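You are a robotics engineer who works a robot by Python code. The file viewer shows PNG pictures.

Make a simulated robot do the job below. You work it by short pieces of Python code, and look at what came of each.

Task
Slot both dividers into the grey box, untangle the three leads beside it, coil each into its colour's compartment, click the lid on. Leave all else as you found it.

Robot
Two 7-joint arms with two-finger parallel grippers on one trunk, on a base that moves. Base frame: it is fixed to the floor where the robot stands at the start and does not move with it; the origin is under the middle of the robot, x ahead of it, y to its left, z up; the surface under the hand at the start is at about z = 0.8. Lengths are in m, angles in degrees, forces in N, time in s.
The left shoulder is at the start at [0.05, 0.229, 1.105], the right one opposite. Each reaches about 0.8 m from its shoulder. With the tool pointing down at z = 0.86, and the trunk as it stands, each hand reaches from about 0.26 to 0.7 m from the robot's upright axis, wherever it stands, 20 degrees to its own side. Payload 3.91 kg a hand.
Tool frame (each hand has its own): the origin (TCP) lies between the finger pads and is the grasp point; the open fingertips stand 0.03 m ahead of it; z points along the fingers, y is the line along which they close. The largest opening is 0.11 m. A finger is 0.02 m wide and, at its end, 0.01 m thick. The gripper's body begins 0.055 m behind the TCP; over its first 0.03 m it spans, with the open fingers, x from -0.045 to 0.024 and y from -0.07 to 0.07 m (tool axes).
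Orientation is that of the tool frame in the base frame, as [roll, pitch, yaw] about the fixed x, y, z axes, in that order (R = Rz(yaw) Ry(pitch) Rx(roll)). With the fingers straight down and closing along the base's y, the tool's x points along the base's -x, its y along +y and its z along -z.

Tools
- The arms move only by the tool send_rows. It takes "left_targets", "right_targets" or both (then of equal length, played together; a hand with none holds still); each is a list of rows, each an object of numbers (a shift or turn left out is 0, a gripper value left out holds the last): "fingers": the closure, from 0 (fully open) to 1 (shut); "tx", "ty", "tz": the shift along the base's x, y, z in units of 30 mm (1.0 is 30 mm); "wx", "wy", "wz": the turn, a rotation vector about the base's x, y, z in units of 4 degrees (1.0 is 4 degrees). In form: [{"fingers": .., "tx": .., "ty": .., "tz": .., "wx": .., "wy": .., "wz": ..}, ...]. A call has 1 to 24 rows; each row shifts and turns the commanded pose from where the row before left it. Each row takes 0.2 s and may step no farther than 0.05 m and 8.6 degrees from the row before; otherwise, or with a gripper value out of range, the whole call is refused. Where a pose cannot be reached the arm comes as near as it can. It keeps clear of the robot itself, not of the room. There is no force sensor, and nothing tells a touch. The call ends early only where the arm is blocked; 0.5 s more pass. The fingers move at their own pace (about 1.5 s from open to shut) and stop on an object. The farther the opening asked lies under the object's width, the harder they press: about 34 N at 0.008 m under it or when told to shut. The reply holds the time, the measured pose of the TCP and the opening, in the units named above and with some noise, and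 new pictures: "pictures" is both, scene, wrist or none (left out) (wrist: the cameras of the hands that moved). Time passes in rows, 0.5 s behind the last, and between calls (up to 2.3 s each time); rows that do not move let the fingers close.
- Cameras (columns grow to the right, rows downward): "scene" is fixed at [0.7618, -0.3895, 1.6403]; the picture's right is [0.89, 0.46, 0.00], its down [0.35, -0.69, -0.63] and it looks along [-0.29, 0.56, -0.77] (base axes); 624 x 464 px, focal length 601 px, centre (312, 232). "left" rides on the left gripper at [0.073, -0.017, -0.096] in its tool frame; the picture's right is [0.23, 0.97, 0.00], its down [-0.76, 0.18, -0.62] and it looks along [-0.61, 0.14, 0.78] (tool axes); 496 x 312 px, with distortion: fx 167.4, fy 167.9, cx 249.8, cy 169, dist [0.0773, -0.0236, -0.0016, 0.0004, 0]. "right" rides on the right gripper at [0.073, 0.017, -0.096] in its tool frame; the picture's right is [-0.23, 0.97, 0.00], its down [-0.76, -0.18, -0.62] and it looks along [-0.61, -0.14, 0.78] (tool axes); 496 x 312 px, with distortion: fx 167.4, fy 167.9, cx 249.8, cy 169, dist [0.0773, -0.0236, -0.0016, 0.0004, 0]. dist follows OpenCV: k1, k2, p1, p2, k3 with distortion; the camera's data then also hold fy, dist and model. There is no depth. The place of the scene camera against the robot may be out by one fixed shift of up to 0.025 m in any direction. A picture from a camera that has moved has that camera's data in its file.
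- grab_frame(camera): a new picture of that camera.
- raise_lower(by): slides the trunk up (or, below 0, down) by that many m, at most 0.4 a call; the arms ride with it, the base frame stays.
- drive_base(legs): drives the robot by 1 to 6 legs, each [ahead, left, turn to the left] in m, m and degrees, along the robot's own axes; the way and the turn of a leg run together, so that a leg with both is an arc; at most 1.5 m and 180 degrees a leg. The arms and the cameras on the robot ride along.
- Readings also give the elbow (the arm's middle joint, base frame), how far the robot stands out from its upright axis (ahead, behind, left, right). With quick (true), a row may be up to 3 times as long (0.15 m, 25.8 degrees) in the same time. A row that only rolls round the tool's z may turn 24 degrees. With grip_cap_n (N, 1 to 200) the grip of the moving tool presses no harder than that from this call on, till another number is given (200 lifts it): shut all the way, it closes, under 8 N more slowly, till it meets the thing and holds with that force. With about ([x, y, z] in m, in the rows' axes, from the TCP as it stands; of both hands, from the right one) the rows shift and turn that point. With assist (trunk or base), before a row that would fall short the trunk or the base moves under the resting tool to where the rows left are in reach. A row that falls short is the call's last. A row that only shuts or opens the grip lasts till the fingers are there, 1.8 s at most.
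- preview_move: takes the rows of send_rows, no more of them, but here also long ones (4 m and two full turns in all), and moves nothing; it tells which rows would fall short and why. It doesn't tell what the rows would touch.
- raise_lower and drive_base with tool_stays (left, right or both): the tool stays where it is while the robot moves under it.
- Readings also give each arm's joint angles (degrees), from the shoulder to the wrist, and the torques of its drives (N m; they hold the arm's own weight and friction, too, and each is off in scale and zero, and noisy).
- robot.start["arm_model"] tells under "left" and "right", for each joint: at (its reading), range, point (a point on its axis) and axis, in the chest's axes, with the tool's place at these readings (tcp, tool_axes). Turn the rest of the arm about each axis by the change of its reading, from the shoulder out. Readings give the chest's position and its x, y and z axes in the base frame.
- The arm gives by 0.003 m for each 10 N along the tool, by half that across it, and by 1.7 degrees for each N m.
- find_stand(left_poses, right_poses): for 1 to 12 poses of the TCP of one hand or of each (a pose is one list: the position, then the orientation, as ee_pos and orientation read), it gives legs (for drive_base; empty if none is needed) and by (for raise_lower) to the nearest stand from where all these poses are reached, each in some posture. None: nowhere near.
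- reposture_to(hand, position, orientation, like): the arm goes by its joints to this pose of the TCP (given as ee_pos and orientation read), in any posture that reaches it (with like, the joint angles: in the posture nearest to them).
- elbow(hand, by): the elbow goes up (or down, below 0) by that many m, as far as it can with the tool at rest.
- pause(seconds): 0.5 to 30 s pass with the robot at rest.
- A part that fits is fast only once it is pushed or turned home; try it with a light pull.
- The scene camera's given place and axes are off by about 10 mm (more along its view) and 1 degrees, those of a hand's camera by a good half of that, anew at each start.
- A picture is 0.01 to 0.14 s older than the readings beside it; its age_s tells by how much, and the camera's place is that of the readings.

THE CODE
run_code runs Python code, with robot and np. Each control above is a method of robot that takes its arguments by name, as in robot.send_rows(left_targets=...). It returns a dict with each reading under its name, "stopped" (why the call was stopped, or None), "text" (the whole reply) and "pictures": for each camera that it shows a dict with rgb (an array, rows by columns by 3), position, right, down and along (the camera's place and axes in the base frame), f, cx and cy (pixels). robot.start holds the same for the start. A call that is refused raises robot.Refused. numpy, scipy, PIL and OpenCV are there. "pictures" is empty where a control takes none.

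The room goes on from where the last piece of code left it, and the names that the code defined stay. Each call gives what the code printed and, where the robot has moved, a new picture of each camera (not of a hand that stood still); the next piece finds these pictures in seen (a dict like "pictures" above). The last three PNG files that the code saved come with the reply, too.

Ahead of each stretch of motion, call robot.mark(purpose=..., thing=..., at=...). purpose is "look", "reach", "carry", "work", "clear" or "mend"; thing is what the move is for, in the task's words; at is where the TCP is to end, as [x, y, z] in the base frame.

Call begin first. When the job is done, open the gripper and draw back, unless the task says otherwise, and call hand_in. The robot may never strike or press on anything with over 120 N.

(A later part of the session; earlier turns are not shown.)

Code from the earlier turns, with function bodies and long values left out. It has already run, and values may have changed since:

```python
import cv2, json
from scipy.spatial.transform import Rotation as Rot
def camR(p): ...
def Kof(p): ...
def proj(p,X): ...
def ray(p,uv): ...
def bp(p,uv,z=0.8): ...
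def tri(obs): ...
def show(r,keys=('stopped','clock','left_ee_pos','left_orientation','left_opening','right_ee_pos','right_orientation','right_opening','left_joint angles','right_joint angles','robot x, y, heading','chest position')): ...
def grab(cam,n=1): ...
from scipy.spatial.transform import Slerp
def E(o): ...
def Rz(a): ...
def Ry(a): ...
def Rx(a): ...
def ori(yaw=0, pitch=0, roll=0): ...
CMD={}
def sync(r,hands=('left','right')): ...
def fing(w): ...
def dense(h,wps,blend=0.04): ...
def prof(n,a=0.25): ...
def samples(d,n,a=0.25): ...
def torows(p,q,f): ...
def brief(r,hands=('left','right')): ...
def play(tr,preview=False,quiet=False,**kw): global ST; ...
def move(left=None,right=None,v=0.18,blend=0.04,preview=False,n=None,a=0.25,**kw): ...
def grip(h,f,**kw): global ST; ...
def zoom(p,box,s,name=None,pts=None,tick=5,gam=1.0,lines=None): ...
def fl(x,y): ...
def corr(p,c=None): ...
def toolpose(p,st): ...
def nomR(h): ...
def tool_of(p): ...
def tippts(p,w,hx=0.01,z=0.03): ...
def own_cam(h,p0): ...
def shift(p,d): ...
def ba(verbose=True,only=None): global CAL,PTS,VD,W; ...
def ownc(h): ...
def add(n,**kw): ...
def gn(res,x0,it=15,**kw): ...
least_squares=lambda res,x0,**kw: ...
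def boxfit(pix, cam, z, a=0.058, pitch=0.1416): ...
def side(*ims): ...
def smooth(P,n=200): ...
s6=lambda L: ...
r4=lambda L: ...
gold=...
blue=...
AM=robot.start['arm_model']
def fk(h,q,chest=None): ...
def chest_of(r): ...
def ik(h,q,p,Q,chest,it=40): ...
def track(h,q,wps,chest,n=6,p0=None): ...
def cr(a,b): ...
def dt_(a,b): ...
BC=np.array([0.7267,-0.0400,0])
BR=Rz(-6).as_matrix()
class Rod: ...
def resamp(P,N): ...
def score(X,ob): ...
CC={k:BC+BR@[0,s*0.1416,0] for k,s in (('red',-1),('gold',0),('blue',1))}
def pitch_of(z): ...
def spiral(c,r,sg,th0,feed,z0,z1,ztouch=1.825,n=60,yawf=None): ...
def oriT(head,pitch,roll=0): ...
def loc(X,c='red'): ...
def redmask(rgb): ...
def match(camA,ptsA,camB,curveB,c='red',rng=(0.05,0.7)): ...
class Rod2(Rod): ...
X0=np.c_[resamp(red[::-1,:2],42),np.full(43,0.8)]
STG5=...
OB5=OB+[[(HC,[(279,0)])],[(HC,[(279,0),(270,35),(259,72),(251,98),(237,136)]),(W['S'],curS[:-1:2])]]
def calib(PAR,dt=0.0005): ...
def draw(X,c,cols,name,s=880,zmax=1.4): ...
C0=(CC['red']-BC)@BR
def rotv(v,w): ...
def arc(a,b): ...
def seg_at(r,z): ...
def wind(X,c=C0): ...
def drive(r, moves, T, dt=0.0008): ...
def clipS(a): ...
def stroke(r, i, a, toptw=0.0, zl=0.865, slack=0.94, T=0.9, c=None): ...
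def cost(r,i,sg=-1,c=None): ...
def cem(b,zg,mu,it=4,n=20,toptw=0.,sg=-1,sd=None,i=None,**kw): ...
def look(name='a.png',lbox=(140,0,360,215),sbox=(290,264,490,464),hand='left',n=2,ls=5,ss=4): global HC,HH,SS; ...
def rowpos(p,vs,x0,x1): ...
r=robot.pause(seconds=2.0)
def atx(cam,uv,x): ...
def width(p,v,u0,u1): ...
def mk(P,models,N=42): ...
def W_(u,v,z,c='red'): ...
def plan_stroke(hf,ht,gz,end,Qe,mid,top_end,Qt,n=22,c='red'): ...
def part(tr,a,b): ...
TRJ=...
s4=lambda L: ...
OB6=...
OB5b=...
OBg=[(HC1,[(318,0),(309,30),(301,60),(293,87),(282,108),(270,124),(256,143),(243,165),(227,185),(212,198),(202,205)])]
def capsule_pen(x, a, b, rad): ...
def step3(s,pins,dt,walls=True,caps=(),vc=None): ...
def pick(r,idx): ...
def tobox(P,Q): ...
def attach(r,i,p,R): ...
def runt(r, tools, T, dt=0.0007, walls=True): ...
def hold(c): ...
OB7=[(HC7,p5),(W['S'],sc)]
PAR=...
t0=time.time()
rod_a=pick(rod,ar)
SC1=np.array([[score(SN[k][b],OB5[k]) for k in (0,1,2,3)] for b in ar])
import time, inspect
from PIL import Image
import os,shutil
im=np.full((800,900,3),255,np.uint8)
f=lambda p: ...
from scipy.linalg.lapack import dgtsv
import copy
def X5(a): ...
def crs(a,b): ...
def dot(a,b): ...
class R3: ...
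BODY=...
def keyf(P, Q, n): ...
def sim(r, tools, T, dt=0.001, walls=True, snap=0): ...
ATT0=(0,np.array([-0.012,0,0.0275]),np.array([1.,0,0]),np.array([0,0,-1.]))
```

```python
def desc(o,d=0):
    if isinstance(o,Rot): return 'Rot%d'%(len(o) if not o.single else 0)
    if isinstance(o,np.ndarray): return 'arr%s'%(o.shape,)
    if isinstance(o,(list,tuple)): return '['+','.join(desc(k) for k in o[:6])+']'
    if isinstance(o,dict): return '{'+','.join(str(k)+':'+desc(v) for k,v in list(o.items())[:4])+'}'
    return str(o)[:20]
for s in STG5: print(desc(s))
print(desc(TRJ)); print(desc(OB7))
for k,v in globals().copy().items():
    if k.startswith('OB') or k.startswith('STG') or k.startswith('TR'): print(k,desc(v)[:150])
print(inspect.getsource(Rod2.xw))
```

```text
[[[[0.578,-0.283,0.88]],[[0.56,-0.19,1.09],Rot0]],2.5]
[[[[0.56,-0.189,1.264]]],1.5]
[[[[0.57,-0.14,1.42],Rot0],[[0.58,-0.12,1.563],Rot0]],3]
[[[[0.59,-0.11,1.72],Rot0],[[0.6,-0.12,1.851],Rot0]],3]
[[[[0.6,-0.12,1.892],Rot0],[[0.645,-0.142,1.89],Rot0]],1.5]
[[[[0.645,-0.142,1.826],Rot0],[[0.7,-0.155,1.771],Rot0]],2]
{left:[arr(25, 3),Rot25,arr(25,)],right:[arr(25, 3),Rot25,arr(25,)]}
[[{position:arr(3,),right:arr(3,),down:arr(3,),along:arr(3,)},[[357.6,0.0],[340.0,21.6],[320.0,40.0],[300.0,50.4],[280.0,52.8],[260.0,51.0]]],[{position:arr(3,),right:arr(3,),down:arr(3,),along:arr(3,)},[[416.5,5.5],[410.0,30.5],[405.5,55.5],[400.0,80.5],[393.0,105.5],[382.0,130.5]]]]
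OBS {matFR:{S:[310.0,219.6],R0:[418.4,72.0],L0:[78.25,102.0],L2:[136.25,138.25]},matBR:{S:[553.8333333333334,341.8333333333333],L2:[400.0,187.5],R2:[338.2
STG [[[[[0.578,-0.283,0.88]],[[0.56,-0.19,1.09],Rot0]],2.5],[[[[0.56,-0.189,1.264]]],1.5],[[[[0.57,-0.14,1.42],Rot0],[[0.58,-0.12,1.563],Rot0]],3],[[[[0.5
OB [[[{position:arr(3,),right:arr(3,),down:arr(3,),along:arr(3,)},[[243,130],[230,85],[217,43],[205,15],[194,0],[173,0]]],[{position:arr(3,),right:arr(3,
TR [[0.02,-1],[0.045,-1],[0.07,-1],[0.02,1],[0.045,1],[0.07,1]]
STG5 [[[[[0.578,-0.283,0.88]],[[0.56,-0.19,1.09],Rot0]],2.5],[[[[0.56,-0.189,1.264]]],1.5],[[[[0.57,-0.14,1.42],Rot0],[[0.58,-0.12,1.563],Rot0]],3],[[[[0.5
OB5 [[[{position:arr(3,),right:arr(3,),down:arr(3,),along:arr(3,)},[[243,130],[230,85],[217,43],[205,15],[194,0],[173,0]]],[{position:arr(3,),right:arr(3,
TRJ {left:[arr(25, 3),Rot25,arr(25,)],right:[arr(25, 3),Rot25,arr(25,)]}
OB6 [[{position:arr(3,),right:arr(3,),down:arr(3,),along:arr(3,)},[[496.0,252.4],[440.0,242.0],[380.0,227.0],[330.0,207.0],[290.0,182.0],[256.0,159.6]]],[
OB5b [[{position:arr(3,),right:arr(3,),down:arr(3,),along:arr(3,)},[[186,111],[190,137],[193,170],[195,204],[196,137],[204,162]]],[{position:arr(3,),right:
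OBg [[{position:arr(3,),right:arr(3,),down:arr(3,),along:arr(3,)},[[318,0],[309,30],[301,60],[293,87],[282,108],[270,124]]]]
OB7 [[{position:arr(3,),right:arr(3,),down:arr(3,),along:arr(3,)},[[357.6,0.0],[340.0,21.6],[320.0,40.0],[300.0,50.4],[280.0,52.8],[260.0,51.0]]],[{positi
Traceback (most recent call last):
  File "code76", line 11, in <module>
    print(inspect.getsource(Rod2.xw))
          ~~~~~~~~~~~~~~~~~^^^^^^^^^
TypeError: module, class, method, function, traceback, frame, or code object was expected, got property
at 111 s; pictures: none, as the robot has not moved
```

```python
def path(start,wps,n=40,blend=0.04):
    old=CMD['right']; CMD['right']=[np.array(start[0],float),start[1],0]
    try: d=dense('right',wps,blend)
    finally: CMD['right']=old
    return samples(d,n)[:2]
dv=X0[1]-X0[0]; yaw0=np.degrees(np.arctan2(dv[1],dv[0]))-180; dv/=np.linalg.norm(dv); cur=(X0[0]+dv*0.012+[0,0,0.0285],ori(yaw0)); print(yaw0)
PS=[(1.2e-3,0.025,0.2,1.2,0.7),(1.3e-3,0.045,0.2,1.0,0.5),(1.6e-3,0.035,0.2,1.2,1.0),(1.8e-3,0.05,0.2,0.7,0.7),(2.0e-3,0.035,0.2,1.2,0.5),(2.4e-3,0.06,0.25,1.0,0.9)]
r=R3((X0-BC)@BR,PS); t0=time.time(); toW=lambda X:X@BR.T+BC
for k,(wps,T) in enumerate(STG5):
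    tr=path(cur,wps); cur=(tr[0][-1],tr[1][-1]); sim(r,[dict(tr=tr,att=ATT0)],T*0.7)
    if k in (0,2,3,4,5): print(k,toW(r.X[:,-1]).round(3).tolist())
tr=path(cur,[CMD['right'][:2]]); sim(r,[dict(tr=tr,att=ATT0)],2); sim(r,[dict(tr=hold(CMD['right']),att=ATT0)],.6)
print(time.time()-t0,[round(score(toW(X),OB7),1) for X in r.X]); r_lift=r.pick(range(6))
for c,uv in OB7: print(uv)
draw(r.X,C0+BC*0 if False else CC['red'],6,'a.png')
```

```text
-110.08847217688532
0 [[0.465, 0.188, 0.8], [0.462, 0.188, 0.8], [0.451, 0.19, 0.8], [0.454, 0.19, 0.8], [0.455, 0.19, 0.8], [0.453, 0.19, 0.8]]
2 [[0.473, 0.127, 0.8], [0.494, 0.063, 0.8], [0.485, 0.079, 0.8], [0.499, 0.041, 0.8], [0.504, 0.009, 0.8], [0.513, 0.017, 0.8]]
3 [[0.64, -0.137, 0.84], [0.617, -0.107, 0.835], [0.634, -0.094, 0.847], [0.609, -0.127, 0.846], [0.636, -0.107, 0.853], [0.639, -0.112, 0.855]]
4 [[0.652, -0.127, 0.879], [0.67, -0.11, 0.875], [0.671, -0.108, 0.881], [0.676, -0.101, 0.885], [0.681, -0.102, 0.89], [0.686, -0.106, 0.892]]
5 [[0.694, -0.159, 0.804], [0.706, -0.134, 0.804], [0.712, -0.129, 0.804], [0.716, -0.128, 0.804], [0.716, -0.122, 0.804], [0.719, -0.127, 0.804]]
15.022719621658325 [np.float64(52.4), np.float64(31.1), np.float64(35.8), np.float64(38.7), np.float64(39.8), np.float64(38.7)]
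[(357.6, 0.0), (340.0, 21.6), (320.0, 40.0), (300.0, 50.4), (280.0, 52.8), (260.0, 51.0), (238.0, 48.4), (216.0, 51.2), (198.0, 52.6), (189.0, 57.0), (186.4, 64.0), (191.0, 77.0), (200.0, 92.4), (210.0, 107.0), (222.0, 122.0), (234.4, 138.6)]
[(416.5, 5.5), (410.0, 30.5), (405.5, 55.5), (400.0, 80.5), (393.0, 105.5), (382.0, 130.5), (368.0, 155.5), (349.0, 180.5), (330.0, 205.5), (310.5, 230.5), (300.0, 255.5), (300.5, 280.5), (305.5, 305.5), (306.5, 330.5), (301.0, 355.5), (292.0, 380.5), (285.0, 405.5), (274.5, 430.5), (259.0, 455.5)]
at 111 s; pictures: a.png
```

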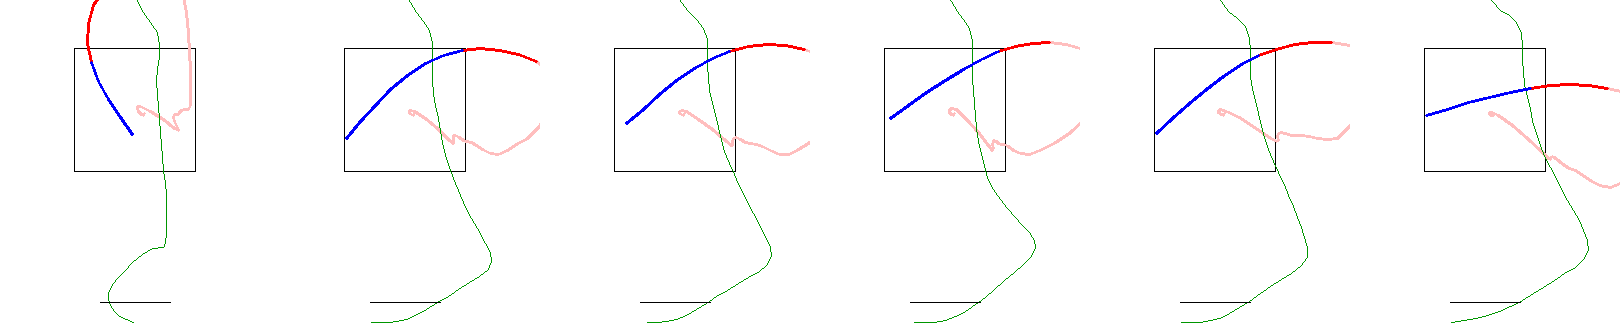

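```python
def score2(X,ob):
    Xd=np.c_[[np.interp(np.linspace(0,len(X)-1,300),np.arange(len(X)),X[:,k]) for k in range(3)]].T; e=[]
    for cam,D in ob:
        r=Xd-cam; e.append(np.sqrt(np.maximum(0,((r*r).sum(1)[None]-(D@r.T)**2).min(1))))
    return np.sqrt(np.mean(np.concatenate(e)**2))*1000
def rays(ob): return [(c['position'],ray(c,np.array(uv,float))) for c,uv in ob]
RB7=rays(OB7); tip=(bp(OB7[0][0],[(234.4,138.6)],0.806)[0]-BC)@BR; print(tip,loc(toW(tip)))
rng=np.random.default_rng(0)
def kink(r,a):
    j=np.arange(r.N-1); w=np.exp(-.5*((j[None]-a[:,2:3])/np.maximum(0.4,a[:,4:5]))**2); w/=w.sum(1,keepdims=True)
    r.O0[0]+=a[:,0:1]*w; r.O0[1]+=a[:,1:2]*w; r.O0[2]+=a[:,3:4]*w
def settle(r,T=1.4):
    tl=[dict(tr=hold(CMD['right']),att=ATT0)]
    for k in range(int(T/0.04)):
        if k*0.04<T*.6: r.v[:2,:,-3:]+=np.clip(((tip[:2,None]-r.x[:2,:,-1])*14-r.v[:2,:,-1]*.5),-.6,.6)[...,None]
        sim(r,tl,0.04)
t0=time.time(); nb=14
mu_=np.tile([0,0,35.5,0,0.9],(6,1)); sd=np.tile([1.1,1.1,0.8,0.3,0.3],(6,1)); best=[(1e9,None,None)]*6
for it in range(7):
    a=(mu_[:,None]+sd[:,None]*rng.standard_normal((6,nb,5))).reshape(-1,5)
    r=r_lift.pick(np.repeat(range(6),nb)); MY=r.MY.copy(); r.MY=MY*5
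    for k in range(5): kink(r,a*[.2,.2,1,.2,1]); sim(r,[dict(tr=hold(CMD['right']),att=ATT0)],0.06)
    r.MY=MY; settle(r)
    sc=np.array([score2(toW(X),RB7)+150*np.linalg.norm(X[-1]-tip) for X in r.X]).reshape(6,nb); a=a.reshape(6,nb,5)
    for m in range(6):
        o=np.argsort(sc[m])
        if sc[m,o[0]]<best[m][0]: best[m]=(sc[m,o[0]],a[m,o[0]],r.pick([m*nb+o[0]]))
        el=np.vstack([a[m,o[:3]],best[m][1]]); mu_[m]=el.mean(0); sd[m]=0.55*sd[m]+0.45*el.std(0)
    print(it,round(time.time()-t0),[round(b[0],1) for b in best])
for b in best: print(b[1].round(2))
def cat(rs):
    n=copy.copy(rs[0]); n.k=0; n.par=np.vstack([r.par for r in rs])
    for k in n.keys+('K',): setattr(n,k,np.concatenate([getattr(r,k) for r in rs],1))
    for k in n.keys2[1:]: setattr(n,k,np.concatenate([getattr(r,k) for r in rs],0))
    return n
r_now=cat([b[2] for b in best]); print('plug up-vector',r_now.d[:,:,-1].T.round(2))
def overlay(r,cams,name,box=None,s=2):
    T=[]
    for c,p in cams:
        im=cv2.resize(p['rgb'],None,fx=s,fy=s,interpolation=cv2.INTER_CUBIC)
        for k,X in enumerate(r.X):
            Xw=toW(X); ok=(Xw-c['position'])@c['along']>0.03; q=proj(c,Xw[ok]); q=q[(abs(q)<900).all(1)]
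            cv2.polylines(im,[(q*s).astype(np.int32)],False,[(0,255,0),(0,255,255),(255,255,0),(255,0,255),(255,140,0),(255,255,255)][k%6],1)
        T.append(im)
    H=max(t.shape[0] for t in T); im=np.hstack([np.pad(t,((0,H-t.shape[0]),(0,0),(0,0))) for t in T]); f=min(1,1990/im.shape[1]); Image.fromarray(cv2.resize(im,None,fx=f,fy=f,interpolation=cv2.INTER_AREA)).save(name)
SS=grab('scene',2);HH=grab('left',2); overlay(r_now,[(corr(HH),HH),(W['S'],SS)],'a.png')
```

```text
[-0.03644662 -0.11061746  0.806     ] [[-0.036  0.031  0.806]]
0 5 [np.float64(20.6), np.float64(18.6), np.float64(28.4), np.float64(17.2), np.float64(17.5), np.float64(25.6)]
1 10 [np.float64(16.0), np.float64(17.7), np.float64(22.9), np.float64(9.9), np.float64(17.5), np.float64(23.7)]
2 14 [np.float64(12.9), np.float64(17.7), np.float64(19.8), np.float64(9.9), np.float64(16.7), np.float64(23.7)]
3 19 [np.float64(12.9), np.float64(17.7), np.float64(19.8), np.float64(9.9), np.float64(14.8), np.float64(23.4)]
4 23 [np.float64(12.2), np.float64(17.7), np.float64(19.8), np.float64(9.9), np.float64(14.0), np.float64(23.2)]
5 27 [np.float64(11.5), np.float64(16.4), np.float64(19.1), np.float64(9.1), np.float64(9.5), np.float64(20.9)]
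6 32 [np.float64(10.9), np.float64(16.4), np.float64(18.0), np.float64(8.5), np.float64(9.1), np.float64(20.9)]
[-2.08  0.61 35.51  0.44  0.43]
[ 0.72  1.32 36.2  -0.57  1.2 ]
[-1.75  0.32 34.49 -0.71  1.22]
[ 1.71  0.71 35.47 -0.31  0.38]
[ 1.86  1.01 35.   -0.65  1.11]
[-0.22  1.48 37.13 -0.9   1.27]
plug up-vector [[ 0.42 -0.62 -0.66]
 [-0.1  -0.97  0.21]
 [ 0.19 -0.24 -0.95]
 [-0.24 -0.32  0.92]
 [-0.19 -0.32  0.93]
 [ 0.02 -0.93 -0.36]]
at 111 s; pictures: a.png
```

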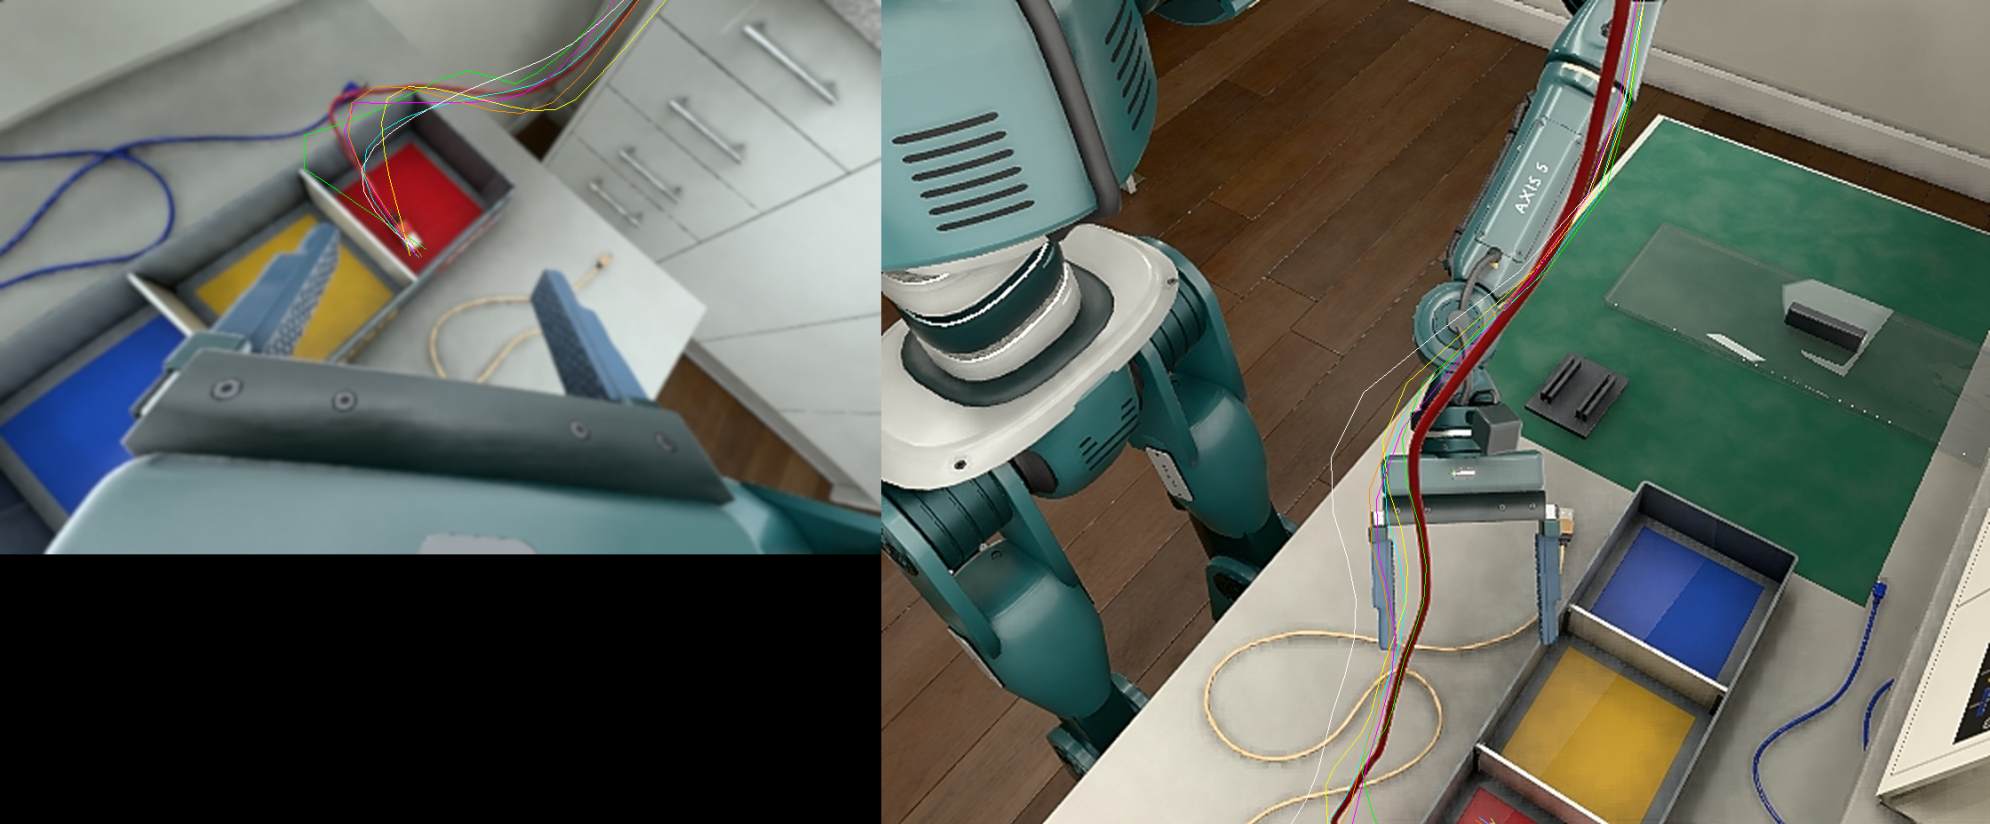

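```python
def setpar(r,par):
    par=np.array(par,float); n=R3(r.X[0],par); r.K,r.MY,r.mu,r.w,r.par=n.K,n.MY,n.mu,n.w,par; return r
PE=[(1.8e-3,0.05,0.2,0.7,0.7),(2.0e-3,0.035,0.2,1.2,0.5),(1.5e-3,0.028,0.2,1.0,1.0),(2.3e-3,0.055,0.25,1.0,0.9)]
ENS=setpar(r_now.pick([3,4,3,4]),PE); settle(ENS,1.0); print([round(score2(toW(X),RB7),1) for X in ENS.X])
def turns(X):
    e=np.diff(X,axis=-2); a=np.unwrap(np.arctan2(e[...,1],e[...,0]),axis=-1); return (a[...,-1]-a[...,0])/2/np.pi
def cbox(c): return (CC[c]-BC)@BR
def inside(X,c,zr=0.847):
    L=X-cbox(c); return (abs(L[...,:2]).max(-1)<0.070)&(X[...,2]<zr)
def draw2(Xs,c,name,s=620,w=200):
    # Xs (rows,cols,N,3): top view (u up, v left) above a side view
    Rr=[]
    for row in Xs:
        T=[]
        for L in row-cbox(c)*[1,1,0]:
            im=np.full((260,w,3),255,np.uint8); f=lambda u,v:(int(w/2-v*s),int(85-u*s)); g=lambda p:(int(w/2-p[1]*s*.7),int(256-(p[2]-.8)*s*.7))
            cv2.rectangle(im,f(.07,.069),f(-.07,-.069),(0,0,0),1); cv2.rectangle(im,g((0,.07,.8)),g((0,-.07,.847)),(0,0,0),1)
            for a,b in zip(L[:-1],L[1:]):
                z=(a[2]+b[2])/2; cv2.line(im,g(a),g(b),(0,150,0),1)
                cv2.line(im,f(*a[:2]),f(*b[:2]),(0,0,255) if z<0.847 else (255,0,0) if z<0.89 else (255,180,180),2)
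            cv2.circle(im,f(*L[-1,:2]),4,(0,0,0),-1); im[-1]=128; im[:,-1]=128; T.append(im)
        Rr.append(np.hstack(T))
    Image.fromarray(np.vstack(Rr)).save(name)
NN=ENS.N
ATTL=(NN-1,np.array([0.003,0,0.026]),np.array([-1.,0,0]),np.array([0,0,-1.]))
def grab_to(r,i,att,pose,T,others):
    # brings segment i from where it is to its place in the tool at 'pose'
    p1,R1=pose[0],pose[1]; trs=[]; A=np.c_[att[2],att[3],np.cross(att[2],att[3])]
    for b in range(len(r.par)):
        t=BR@r.t[:,b,i]; d=BR@r.d[:,b,i]; R0=np.c_[t,d,np.cross(t,d)]@A.T; p0=toW(r.X[b,i])-R0@att[1]
        trs.append((np.array([p0,p1]),Rot.concatenate([Rot.from_matrix(R0),R1])))
    sim(r,[dict(tr=trs,att=att)]+others,T)
def orbit(c,ph0,ph1,rho,z,dl=0,n=48,sg=1,cam=1):
    ph=ph0+(ph1-ph0)*prof(n,0.15); rho=np.interp(np.linspace(0,1,n+1),np.linspace(0,1,len(np.atleast_1d(rho))),np.atleast_1d(rho))
    P=np.array([W_(q*np.cos(a),q*np.sin(a),z,c) for a,q in zip(np.radians(ph),rho)])
    return P,Rot.concatenate([ori(a-sg*(90-dl)-6-180*cam) for a in ph])
def aim(az,el,roll=0):
    # tool x (toward the lead) has azimuth az and dips by el; at el=0 the tool points down
    return ori(az-180,el)*Rot.from_euler('x',roll,degrees=True)
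def feedpose(c,az,D,z,el,roll,sg=1):
    a=np.radians(az); e=np.array([np.cos(a),np.sin(a)]); ex=0.06*np.array([-e[1],e[0]])*sg+e*(0.06+D); Q=aim(az+180-6,el,roll)
    return W_(ex[0],ex[1],z,c)-Q.apply([0,0,0.0275]),Q
print(aim(90,70,0).as_matrix().round(2),aim(90,70,60).as_matrix().round(2),aim(90,70,-60).as_matrix().round(2),CMD['right'][1].as_matrix().round(2),sep='\n')
```

```text
[np.float64(12.8), np.float64(6.3), np.float64(10.8), np.float64(6.5)]
[[ 0.    1.    0.  ]
 [ 0.34  0.   -0.94]
 [-0.94  0.   -0.34]]
[[ 0.    0.5  -0.87]
 [ 0.34 -0.81 -0.47]
 [-0.94 -0.3  -0.17]]
[[ 0.    0.5   0.87]
 [ 0.34  0.81 -0.47]
 [-0.94  0.3  -0.17]]
[[-0.08  0.5   0.86]
 [ 0.04  0.87 -0.5 ]
 [-1.    0.   -0.09]]
at 111 s; pictures: none, as the robot has not moved
```

```python
t0=time.time()
VAR=[(-90,0.35,1.50,0.28,1.15),(-90,0.45,1.45,0.36,1.08),(-135,0.35,1.48,0.26,1.13),(-135,0.45,1.42,0.34,1.06)]
r=ENS.pick(np.tile(range(4),len(VAR))); rep=lambda L:[t for t in L for _ in range(4)]
F0=[feedpose('red',v[0],v[1],v[2],70,-60) for v in VAR]; F1=[feedpose('red',v[0],v[3],v[4],50,-40) for v in VAR]
ob=orbit('red',90,410,0.028,0.834,dl=15)
grab_to(r,NN-1,ATTL,(ob[0][0],ob[1][0]),2.0,[dict(tr=rep([path(CMD['right'],[f]) for f in F0]),att=ATT0)])
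S0=r.X.copy()
S=sim(r,[dict(tr=ob,att=ATTL,w=0.016),dict(tr=rep([path(a,[b]) for a,b in zip(F0,F1)]),att=ATT0)],4.0,snap=3)
print(time.time()-t0,inside(r.X,'red').sum(1)); r_w=r
draw2(np.concatenate([S0[None],S])[:,:8],'red','a.png');draw2(np.concatenate([S0[None],S])[:,8:],'red','b.png')
```

```text
8.995357751846313 [10  8  5  9 10  6  4 10 11 10 11 11 11 11  5 11]
at 111 s; pictures: a.png, b.png
```

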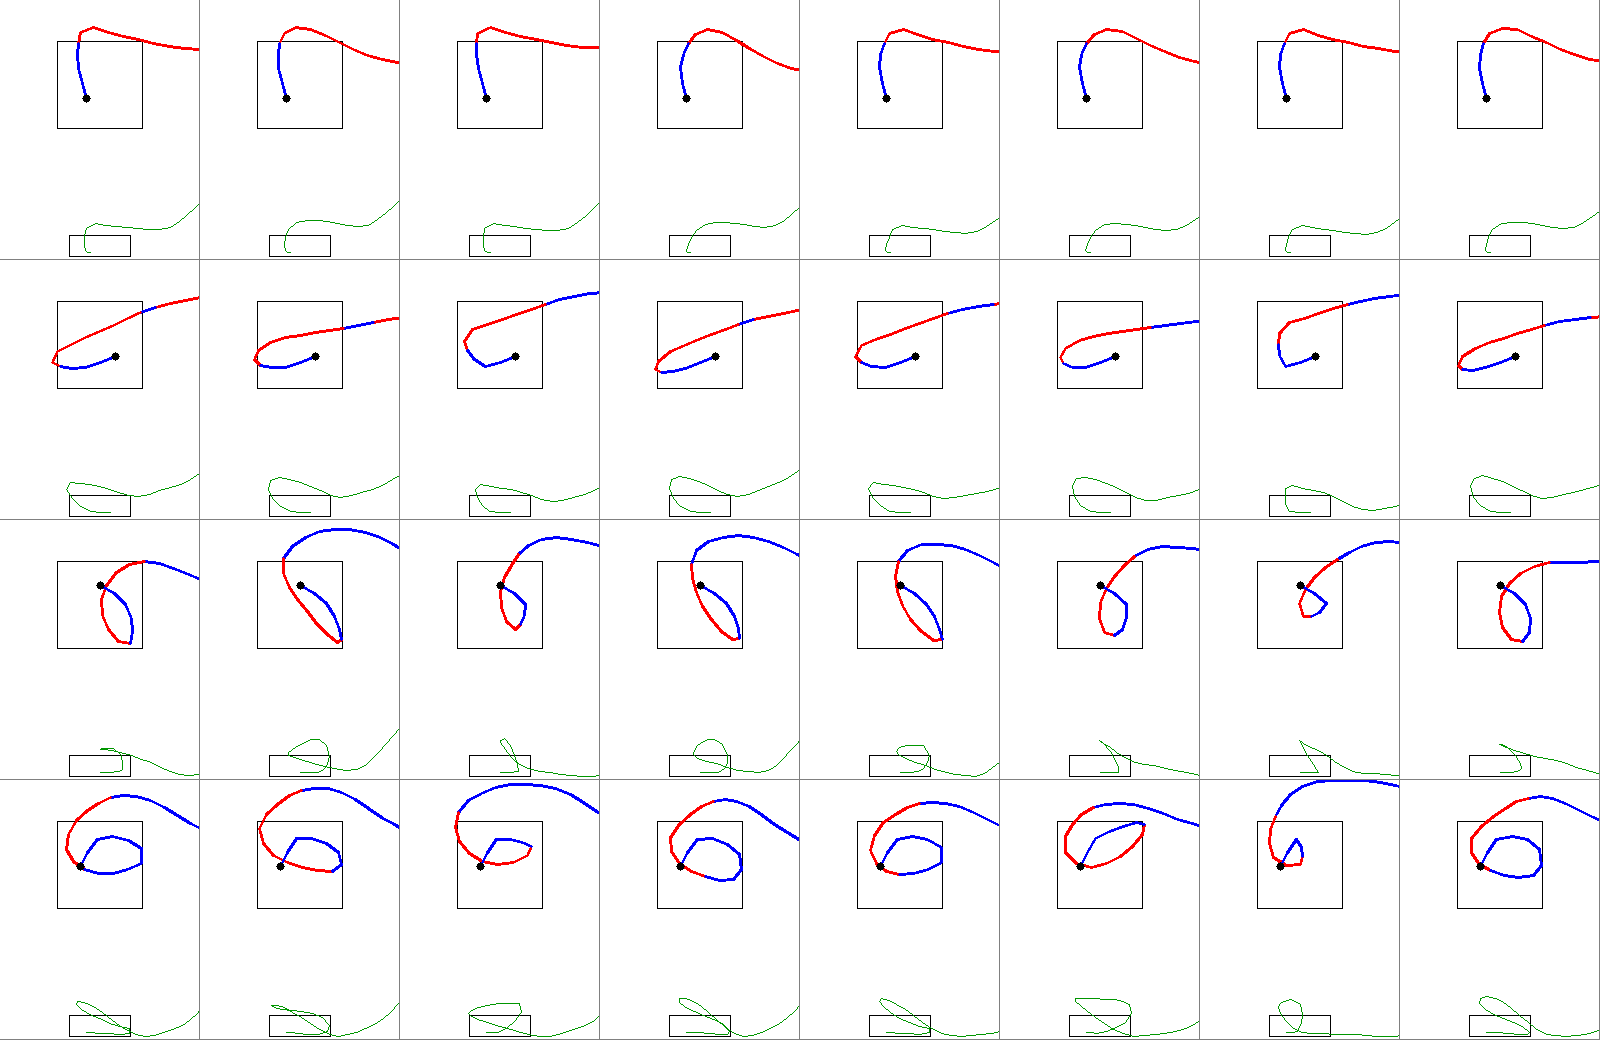

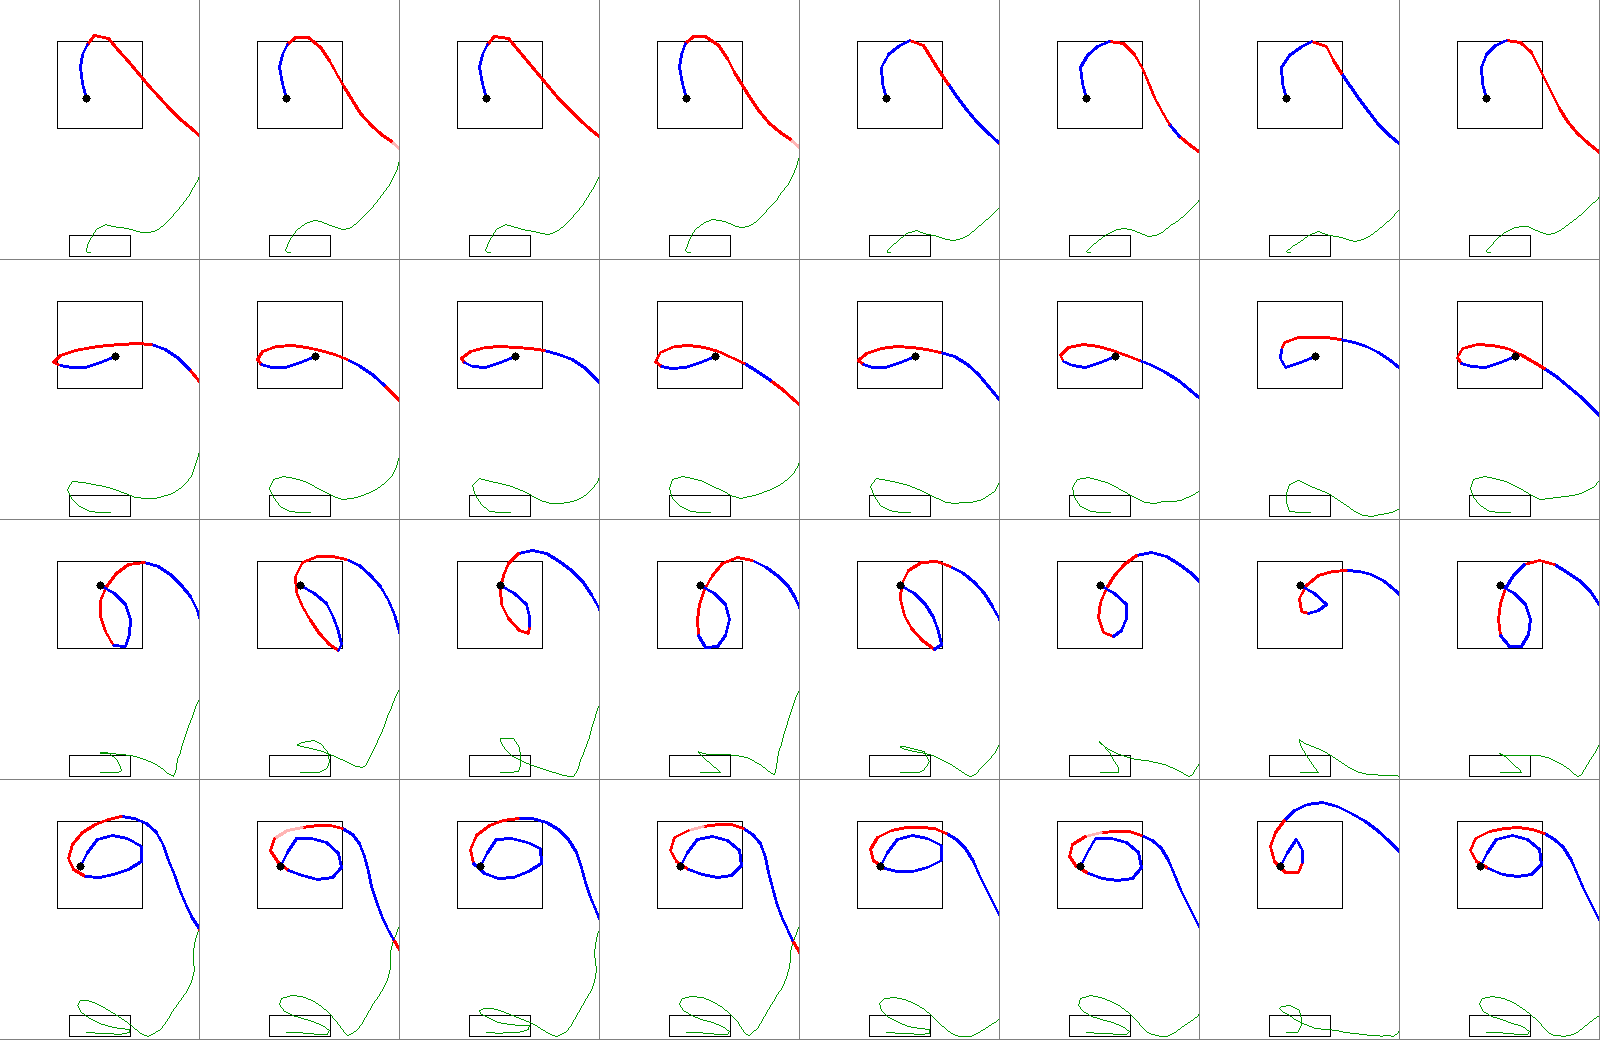

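```python
def resamp(P,h=0.0254,z=0.8):
    P=np.array(P)[:,:2]; Q,L=smooth(P,600); s=np.r_[0,np.cumsum(np.linalg.norm(np.diff(Q,axis=0),axis=1))]; N=int(round(L/h)); u=np.linspace(0,L,N+1)
    return np.c_[np.interp(u,s,Q[:,0]),np.interp(u,s,Q[:,1]),np.full(N+1,z)]
XG=resamp(gold[::-1]); XB=resamp(blue[::-1]); print(len(XG),len(XB))
def coilshape(r,c,sg,tw,flip):
    th=np.linspace(0,20,4000); rad=0.063+0*th; P=np.c_[rad*np.cos(sg*th),rad*np.sin(sg*th),0.806+0.006*th/2/np.pi]; out=[0]
    for k in range(r.N):
        d=np.linalg.norm(P[out[-1]:out[-1]+400]-P[out[-1]],axis=1); out.append(out[-1]+np.argmax(d>=r.h))
    X=P[out][::-1]+cbox(c)*[1,1,0]; r.x[:]=X.T[:,None]; r.v*=0; e=np.diff(r.x,axis=2); r.t=e/np.sqrt(dot(e,e)); d=np.array([0,0,1.])[:,None,None]-r.t*r.t[2]; d/=np.sqrt(dot(d,d))
    a=np.pi*flip+2*np.pi*tw*np.linspace(0,1,r.N); r.d=d*np.cos(a)+crs(r.t,d)*np.sin(a); r.Op=r.darb()[0]; return r
t0=time.time(); rows=[]
for c,r0 in (('red',ENS),('gold',R3((XG-BC)@BR,PE)),('blue',R3((XB-BC)@BR,PE))):
    r=cat([coilshape(r0.pick(range(4)),c,sg,tw,0) for sg in (1,-1) for tw in (0,1)])
    for k in range(40): sim(r,[],0.02); r.v*=0.3
    sim(r,[],1.5); rows.append(r.X); print(c,inside(r.X,c).sum(1),r.X[...,2].max(1).round(3))
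    draw2(r.X.reshape(2,8,-1,3),c,c+'.png')
print(time.time()-t0)
```

```text
39 42
red [41 43 43 39 43 43 43 43 43 43 43 43 43 39 41 33] [0.85  0.834 0.832 0.856 0.832 0.813 0.815 0.843 0.843 0.812 0.821 0.845
 0.83  0.926 0.852 0.857]
gold [29 39 38 30 25 39 39 21 35 39 39 39 39 39 36 34] [0.87  0.809 0.847 0.865 0.87  0.814 0.811 0.892 0.878 0.812 0.821 0.828
 0.835 0.843 0.854 0.872]
blue [42 42 42 42 42 38 41 42 42 42 42 42 15 42 39 39] [0.842 0.813 0.822 0.819 0.815 0.861 0.848 0.819 0.843 0.812 0.837 0.844
 0.858 0.827 0.852 0.855]
16.86448097229004
at 111 s; pictures: red.png, gold.png, blue.png
```

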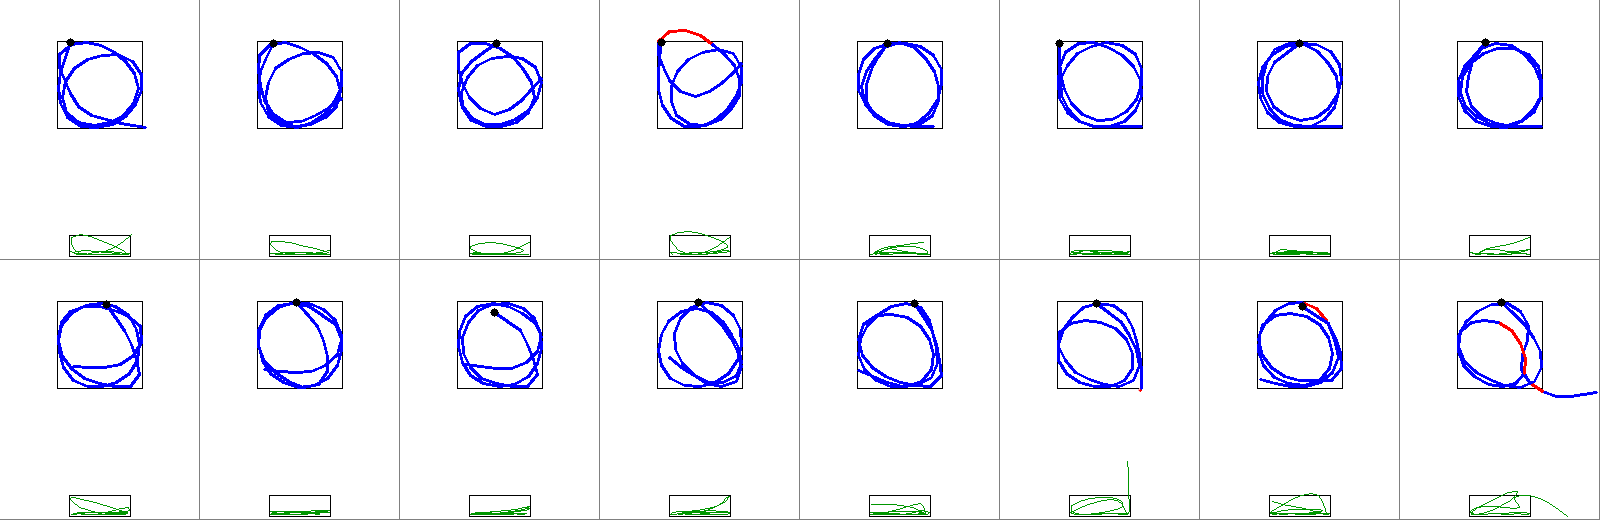

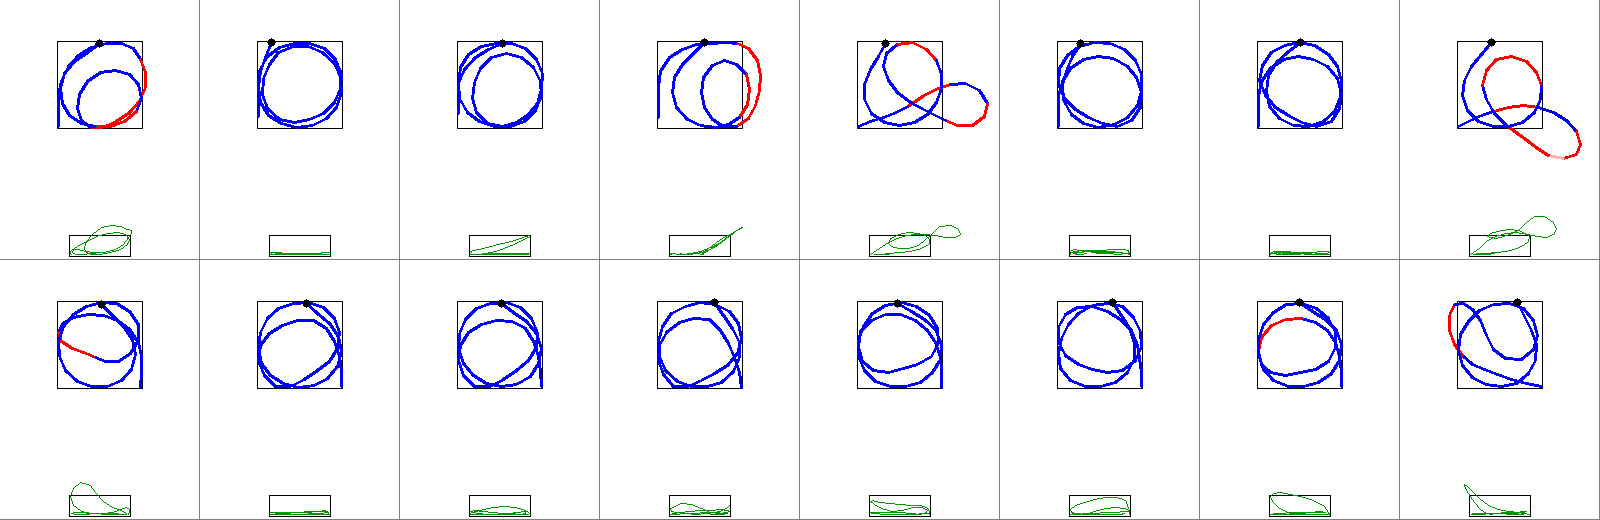

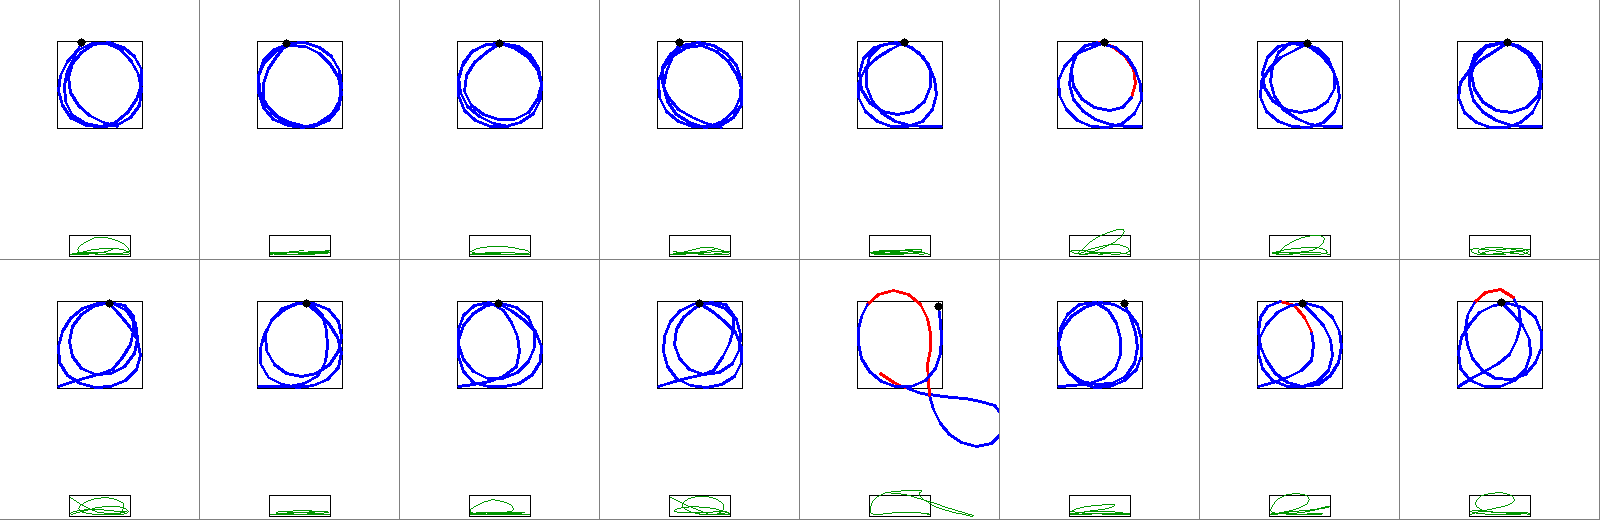

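```python
print([ (h,TRJ[h][0][0].round(3),TRJ[h][0][-1].round(3),TRJ[h][1][0].as_euler('xyz',degrees=True).round(),TRJ[h][1][-1].as_euler('xyz',degrees=True).round()) for h in TRJ])
print([[(c['position'].round(2),len(uv)) for c,uv in ob] for ob in OB5], [(c['position'].round(2),len(uv)) for c,uv in OB5b],[(c['position'].round(2),len(uv)) for c,uv in OBg]); print(STG5[5][0][1][1].as_euler('xyz',degrees=True),CMD['right'][1].as_euler('xyz',degrees=True))
for B in (32,64,128):
    r=ENS.pick(np.arange(B)%4); t0=time.time(); sim(r,[dict(tr=hold(CMD['right']),att=ATT0)],0.1); print(B,(time.time()-t0)/100/B*1e6,'us per lane-step')
import platform; print(platform.machine(),np.__version__)
from numpy._core._multiarray_umath import __cpu_features__ as cf; print([k for k,v in cf.items() if v])
```

```text
[('left', array([ 0.759, -0.255,  1.065]), array([ 0.683, -0.208,  0.876]), array([-180.,  -74.,   -6.]), array([-180.,  -60.,  -72.])), ('right', array([ 0.7  , -0.155,  1.77 ]), array([ 0.682, -0.177,  1.587]), array([ 0., 62., -5.]), array([180.,  85., 150.]))]
[[(array([ 0.56, -0.1 ,  1.17]), 10), (array([ 0.77, -0.39,  1.62]), 2), (array([0.71, 0.16, 1.05]), 8)], [(array([ 0.77, -0.39,  1.62]), 11), (array([0.71, 0.16, 1.05]), 8)], [(array([ 0.77, -0.39,  1.62]), 18), (array([0.71, 0.16, 1.05]), 5)], [(array([ 0.77, -0.39,  1.62]), 8), (array([0.71, 0.16, 1.05]), 2)], [(array([0.61, 0.01, 1.11]), 1)], [(array([0.61, 0.01, 1.11]), 5), (array([ 0.77, -0.39,  1.62]), 12)]] [(array([ 0.69, -0.16,  0.99]), 11), (array([ 0.77, -0.39,  1.62]), 10)] [(array([ 0.59, -0.19,  1.18]), 11)]
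[ 6.7586787e-15  6.2000000e+01 -5.0000000e+00] [180.  85. 150.]
32 59.76572632789612 us per lane-step
64 46.55469208955765 us per lane-step
128 46.679526567459106 us per lane-step
x86_64 2.3.5
['MMX', 'SSE', 'SSE2', 'SSE3', 'SSSE3', 'SSE41', 'POPCNT', 'SSE42', 'AVX', 'F16C', 'FMA3', 'AVX2', 'AVX512F', 'AVX512CD', 'AVX512VL', 'AVX512BW', 'AVX512DQ', 'AVX512VNNI', 'AVX512_SKX', 'AVX512_CLX']
at 111 s; pictures: none, as the robot has not moved
```

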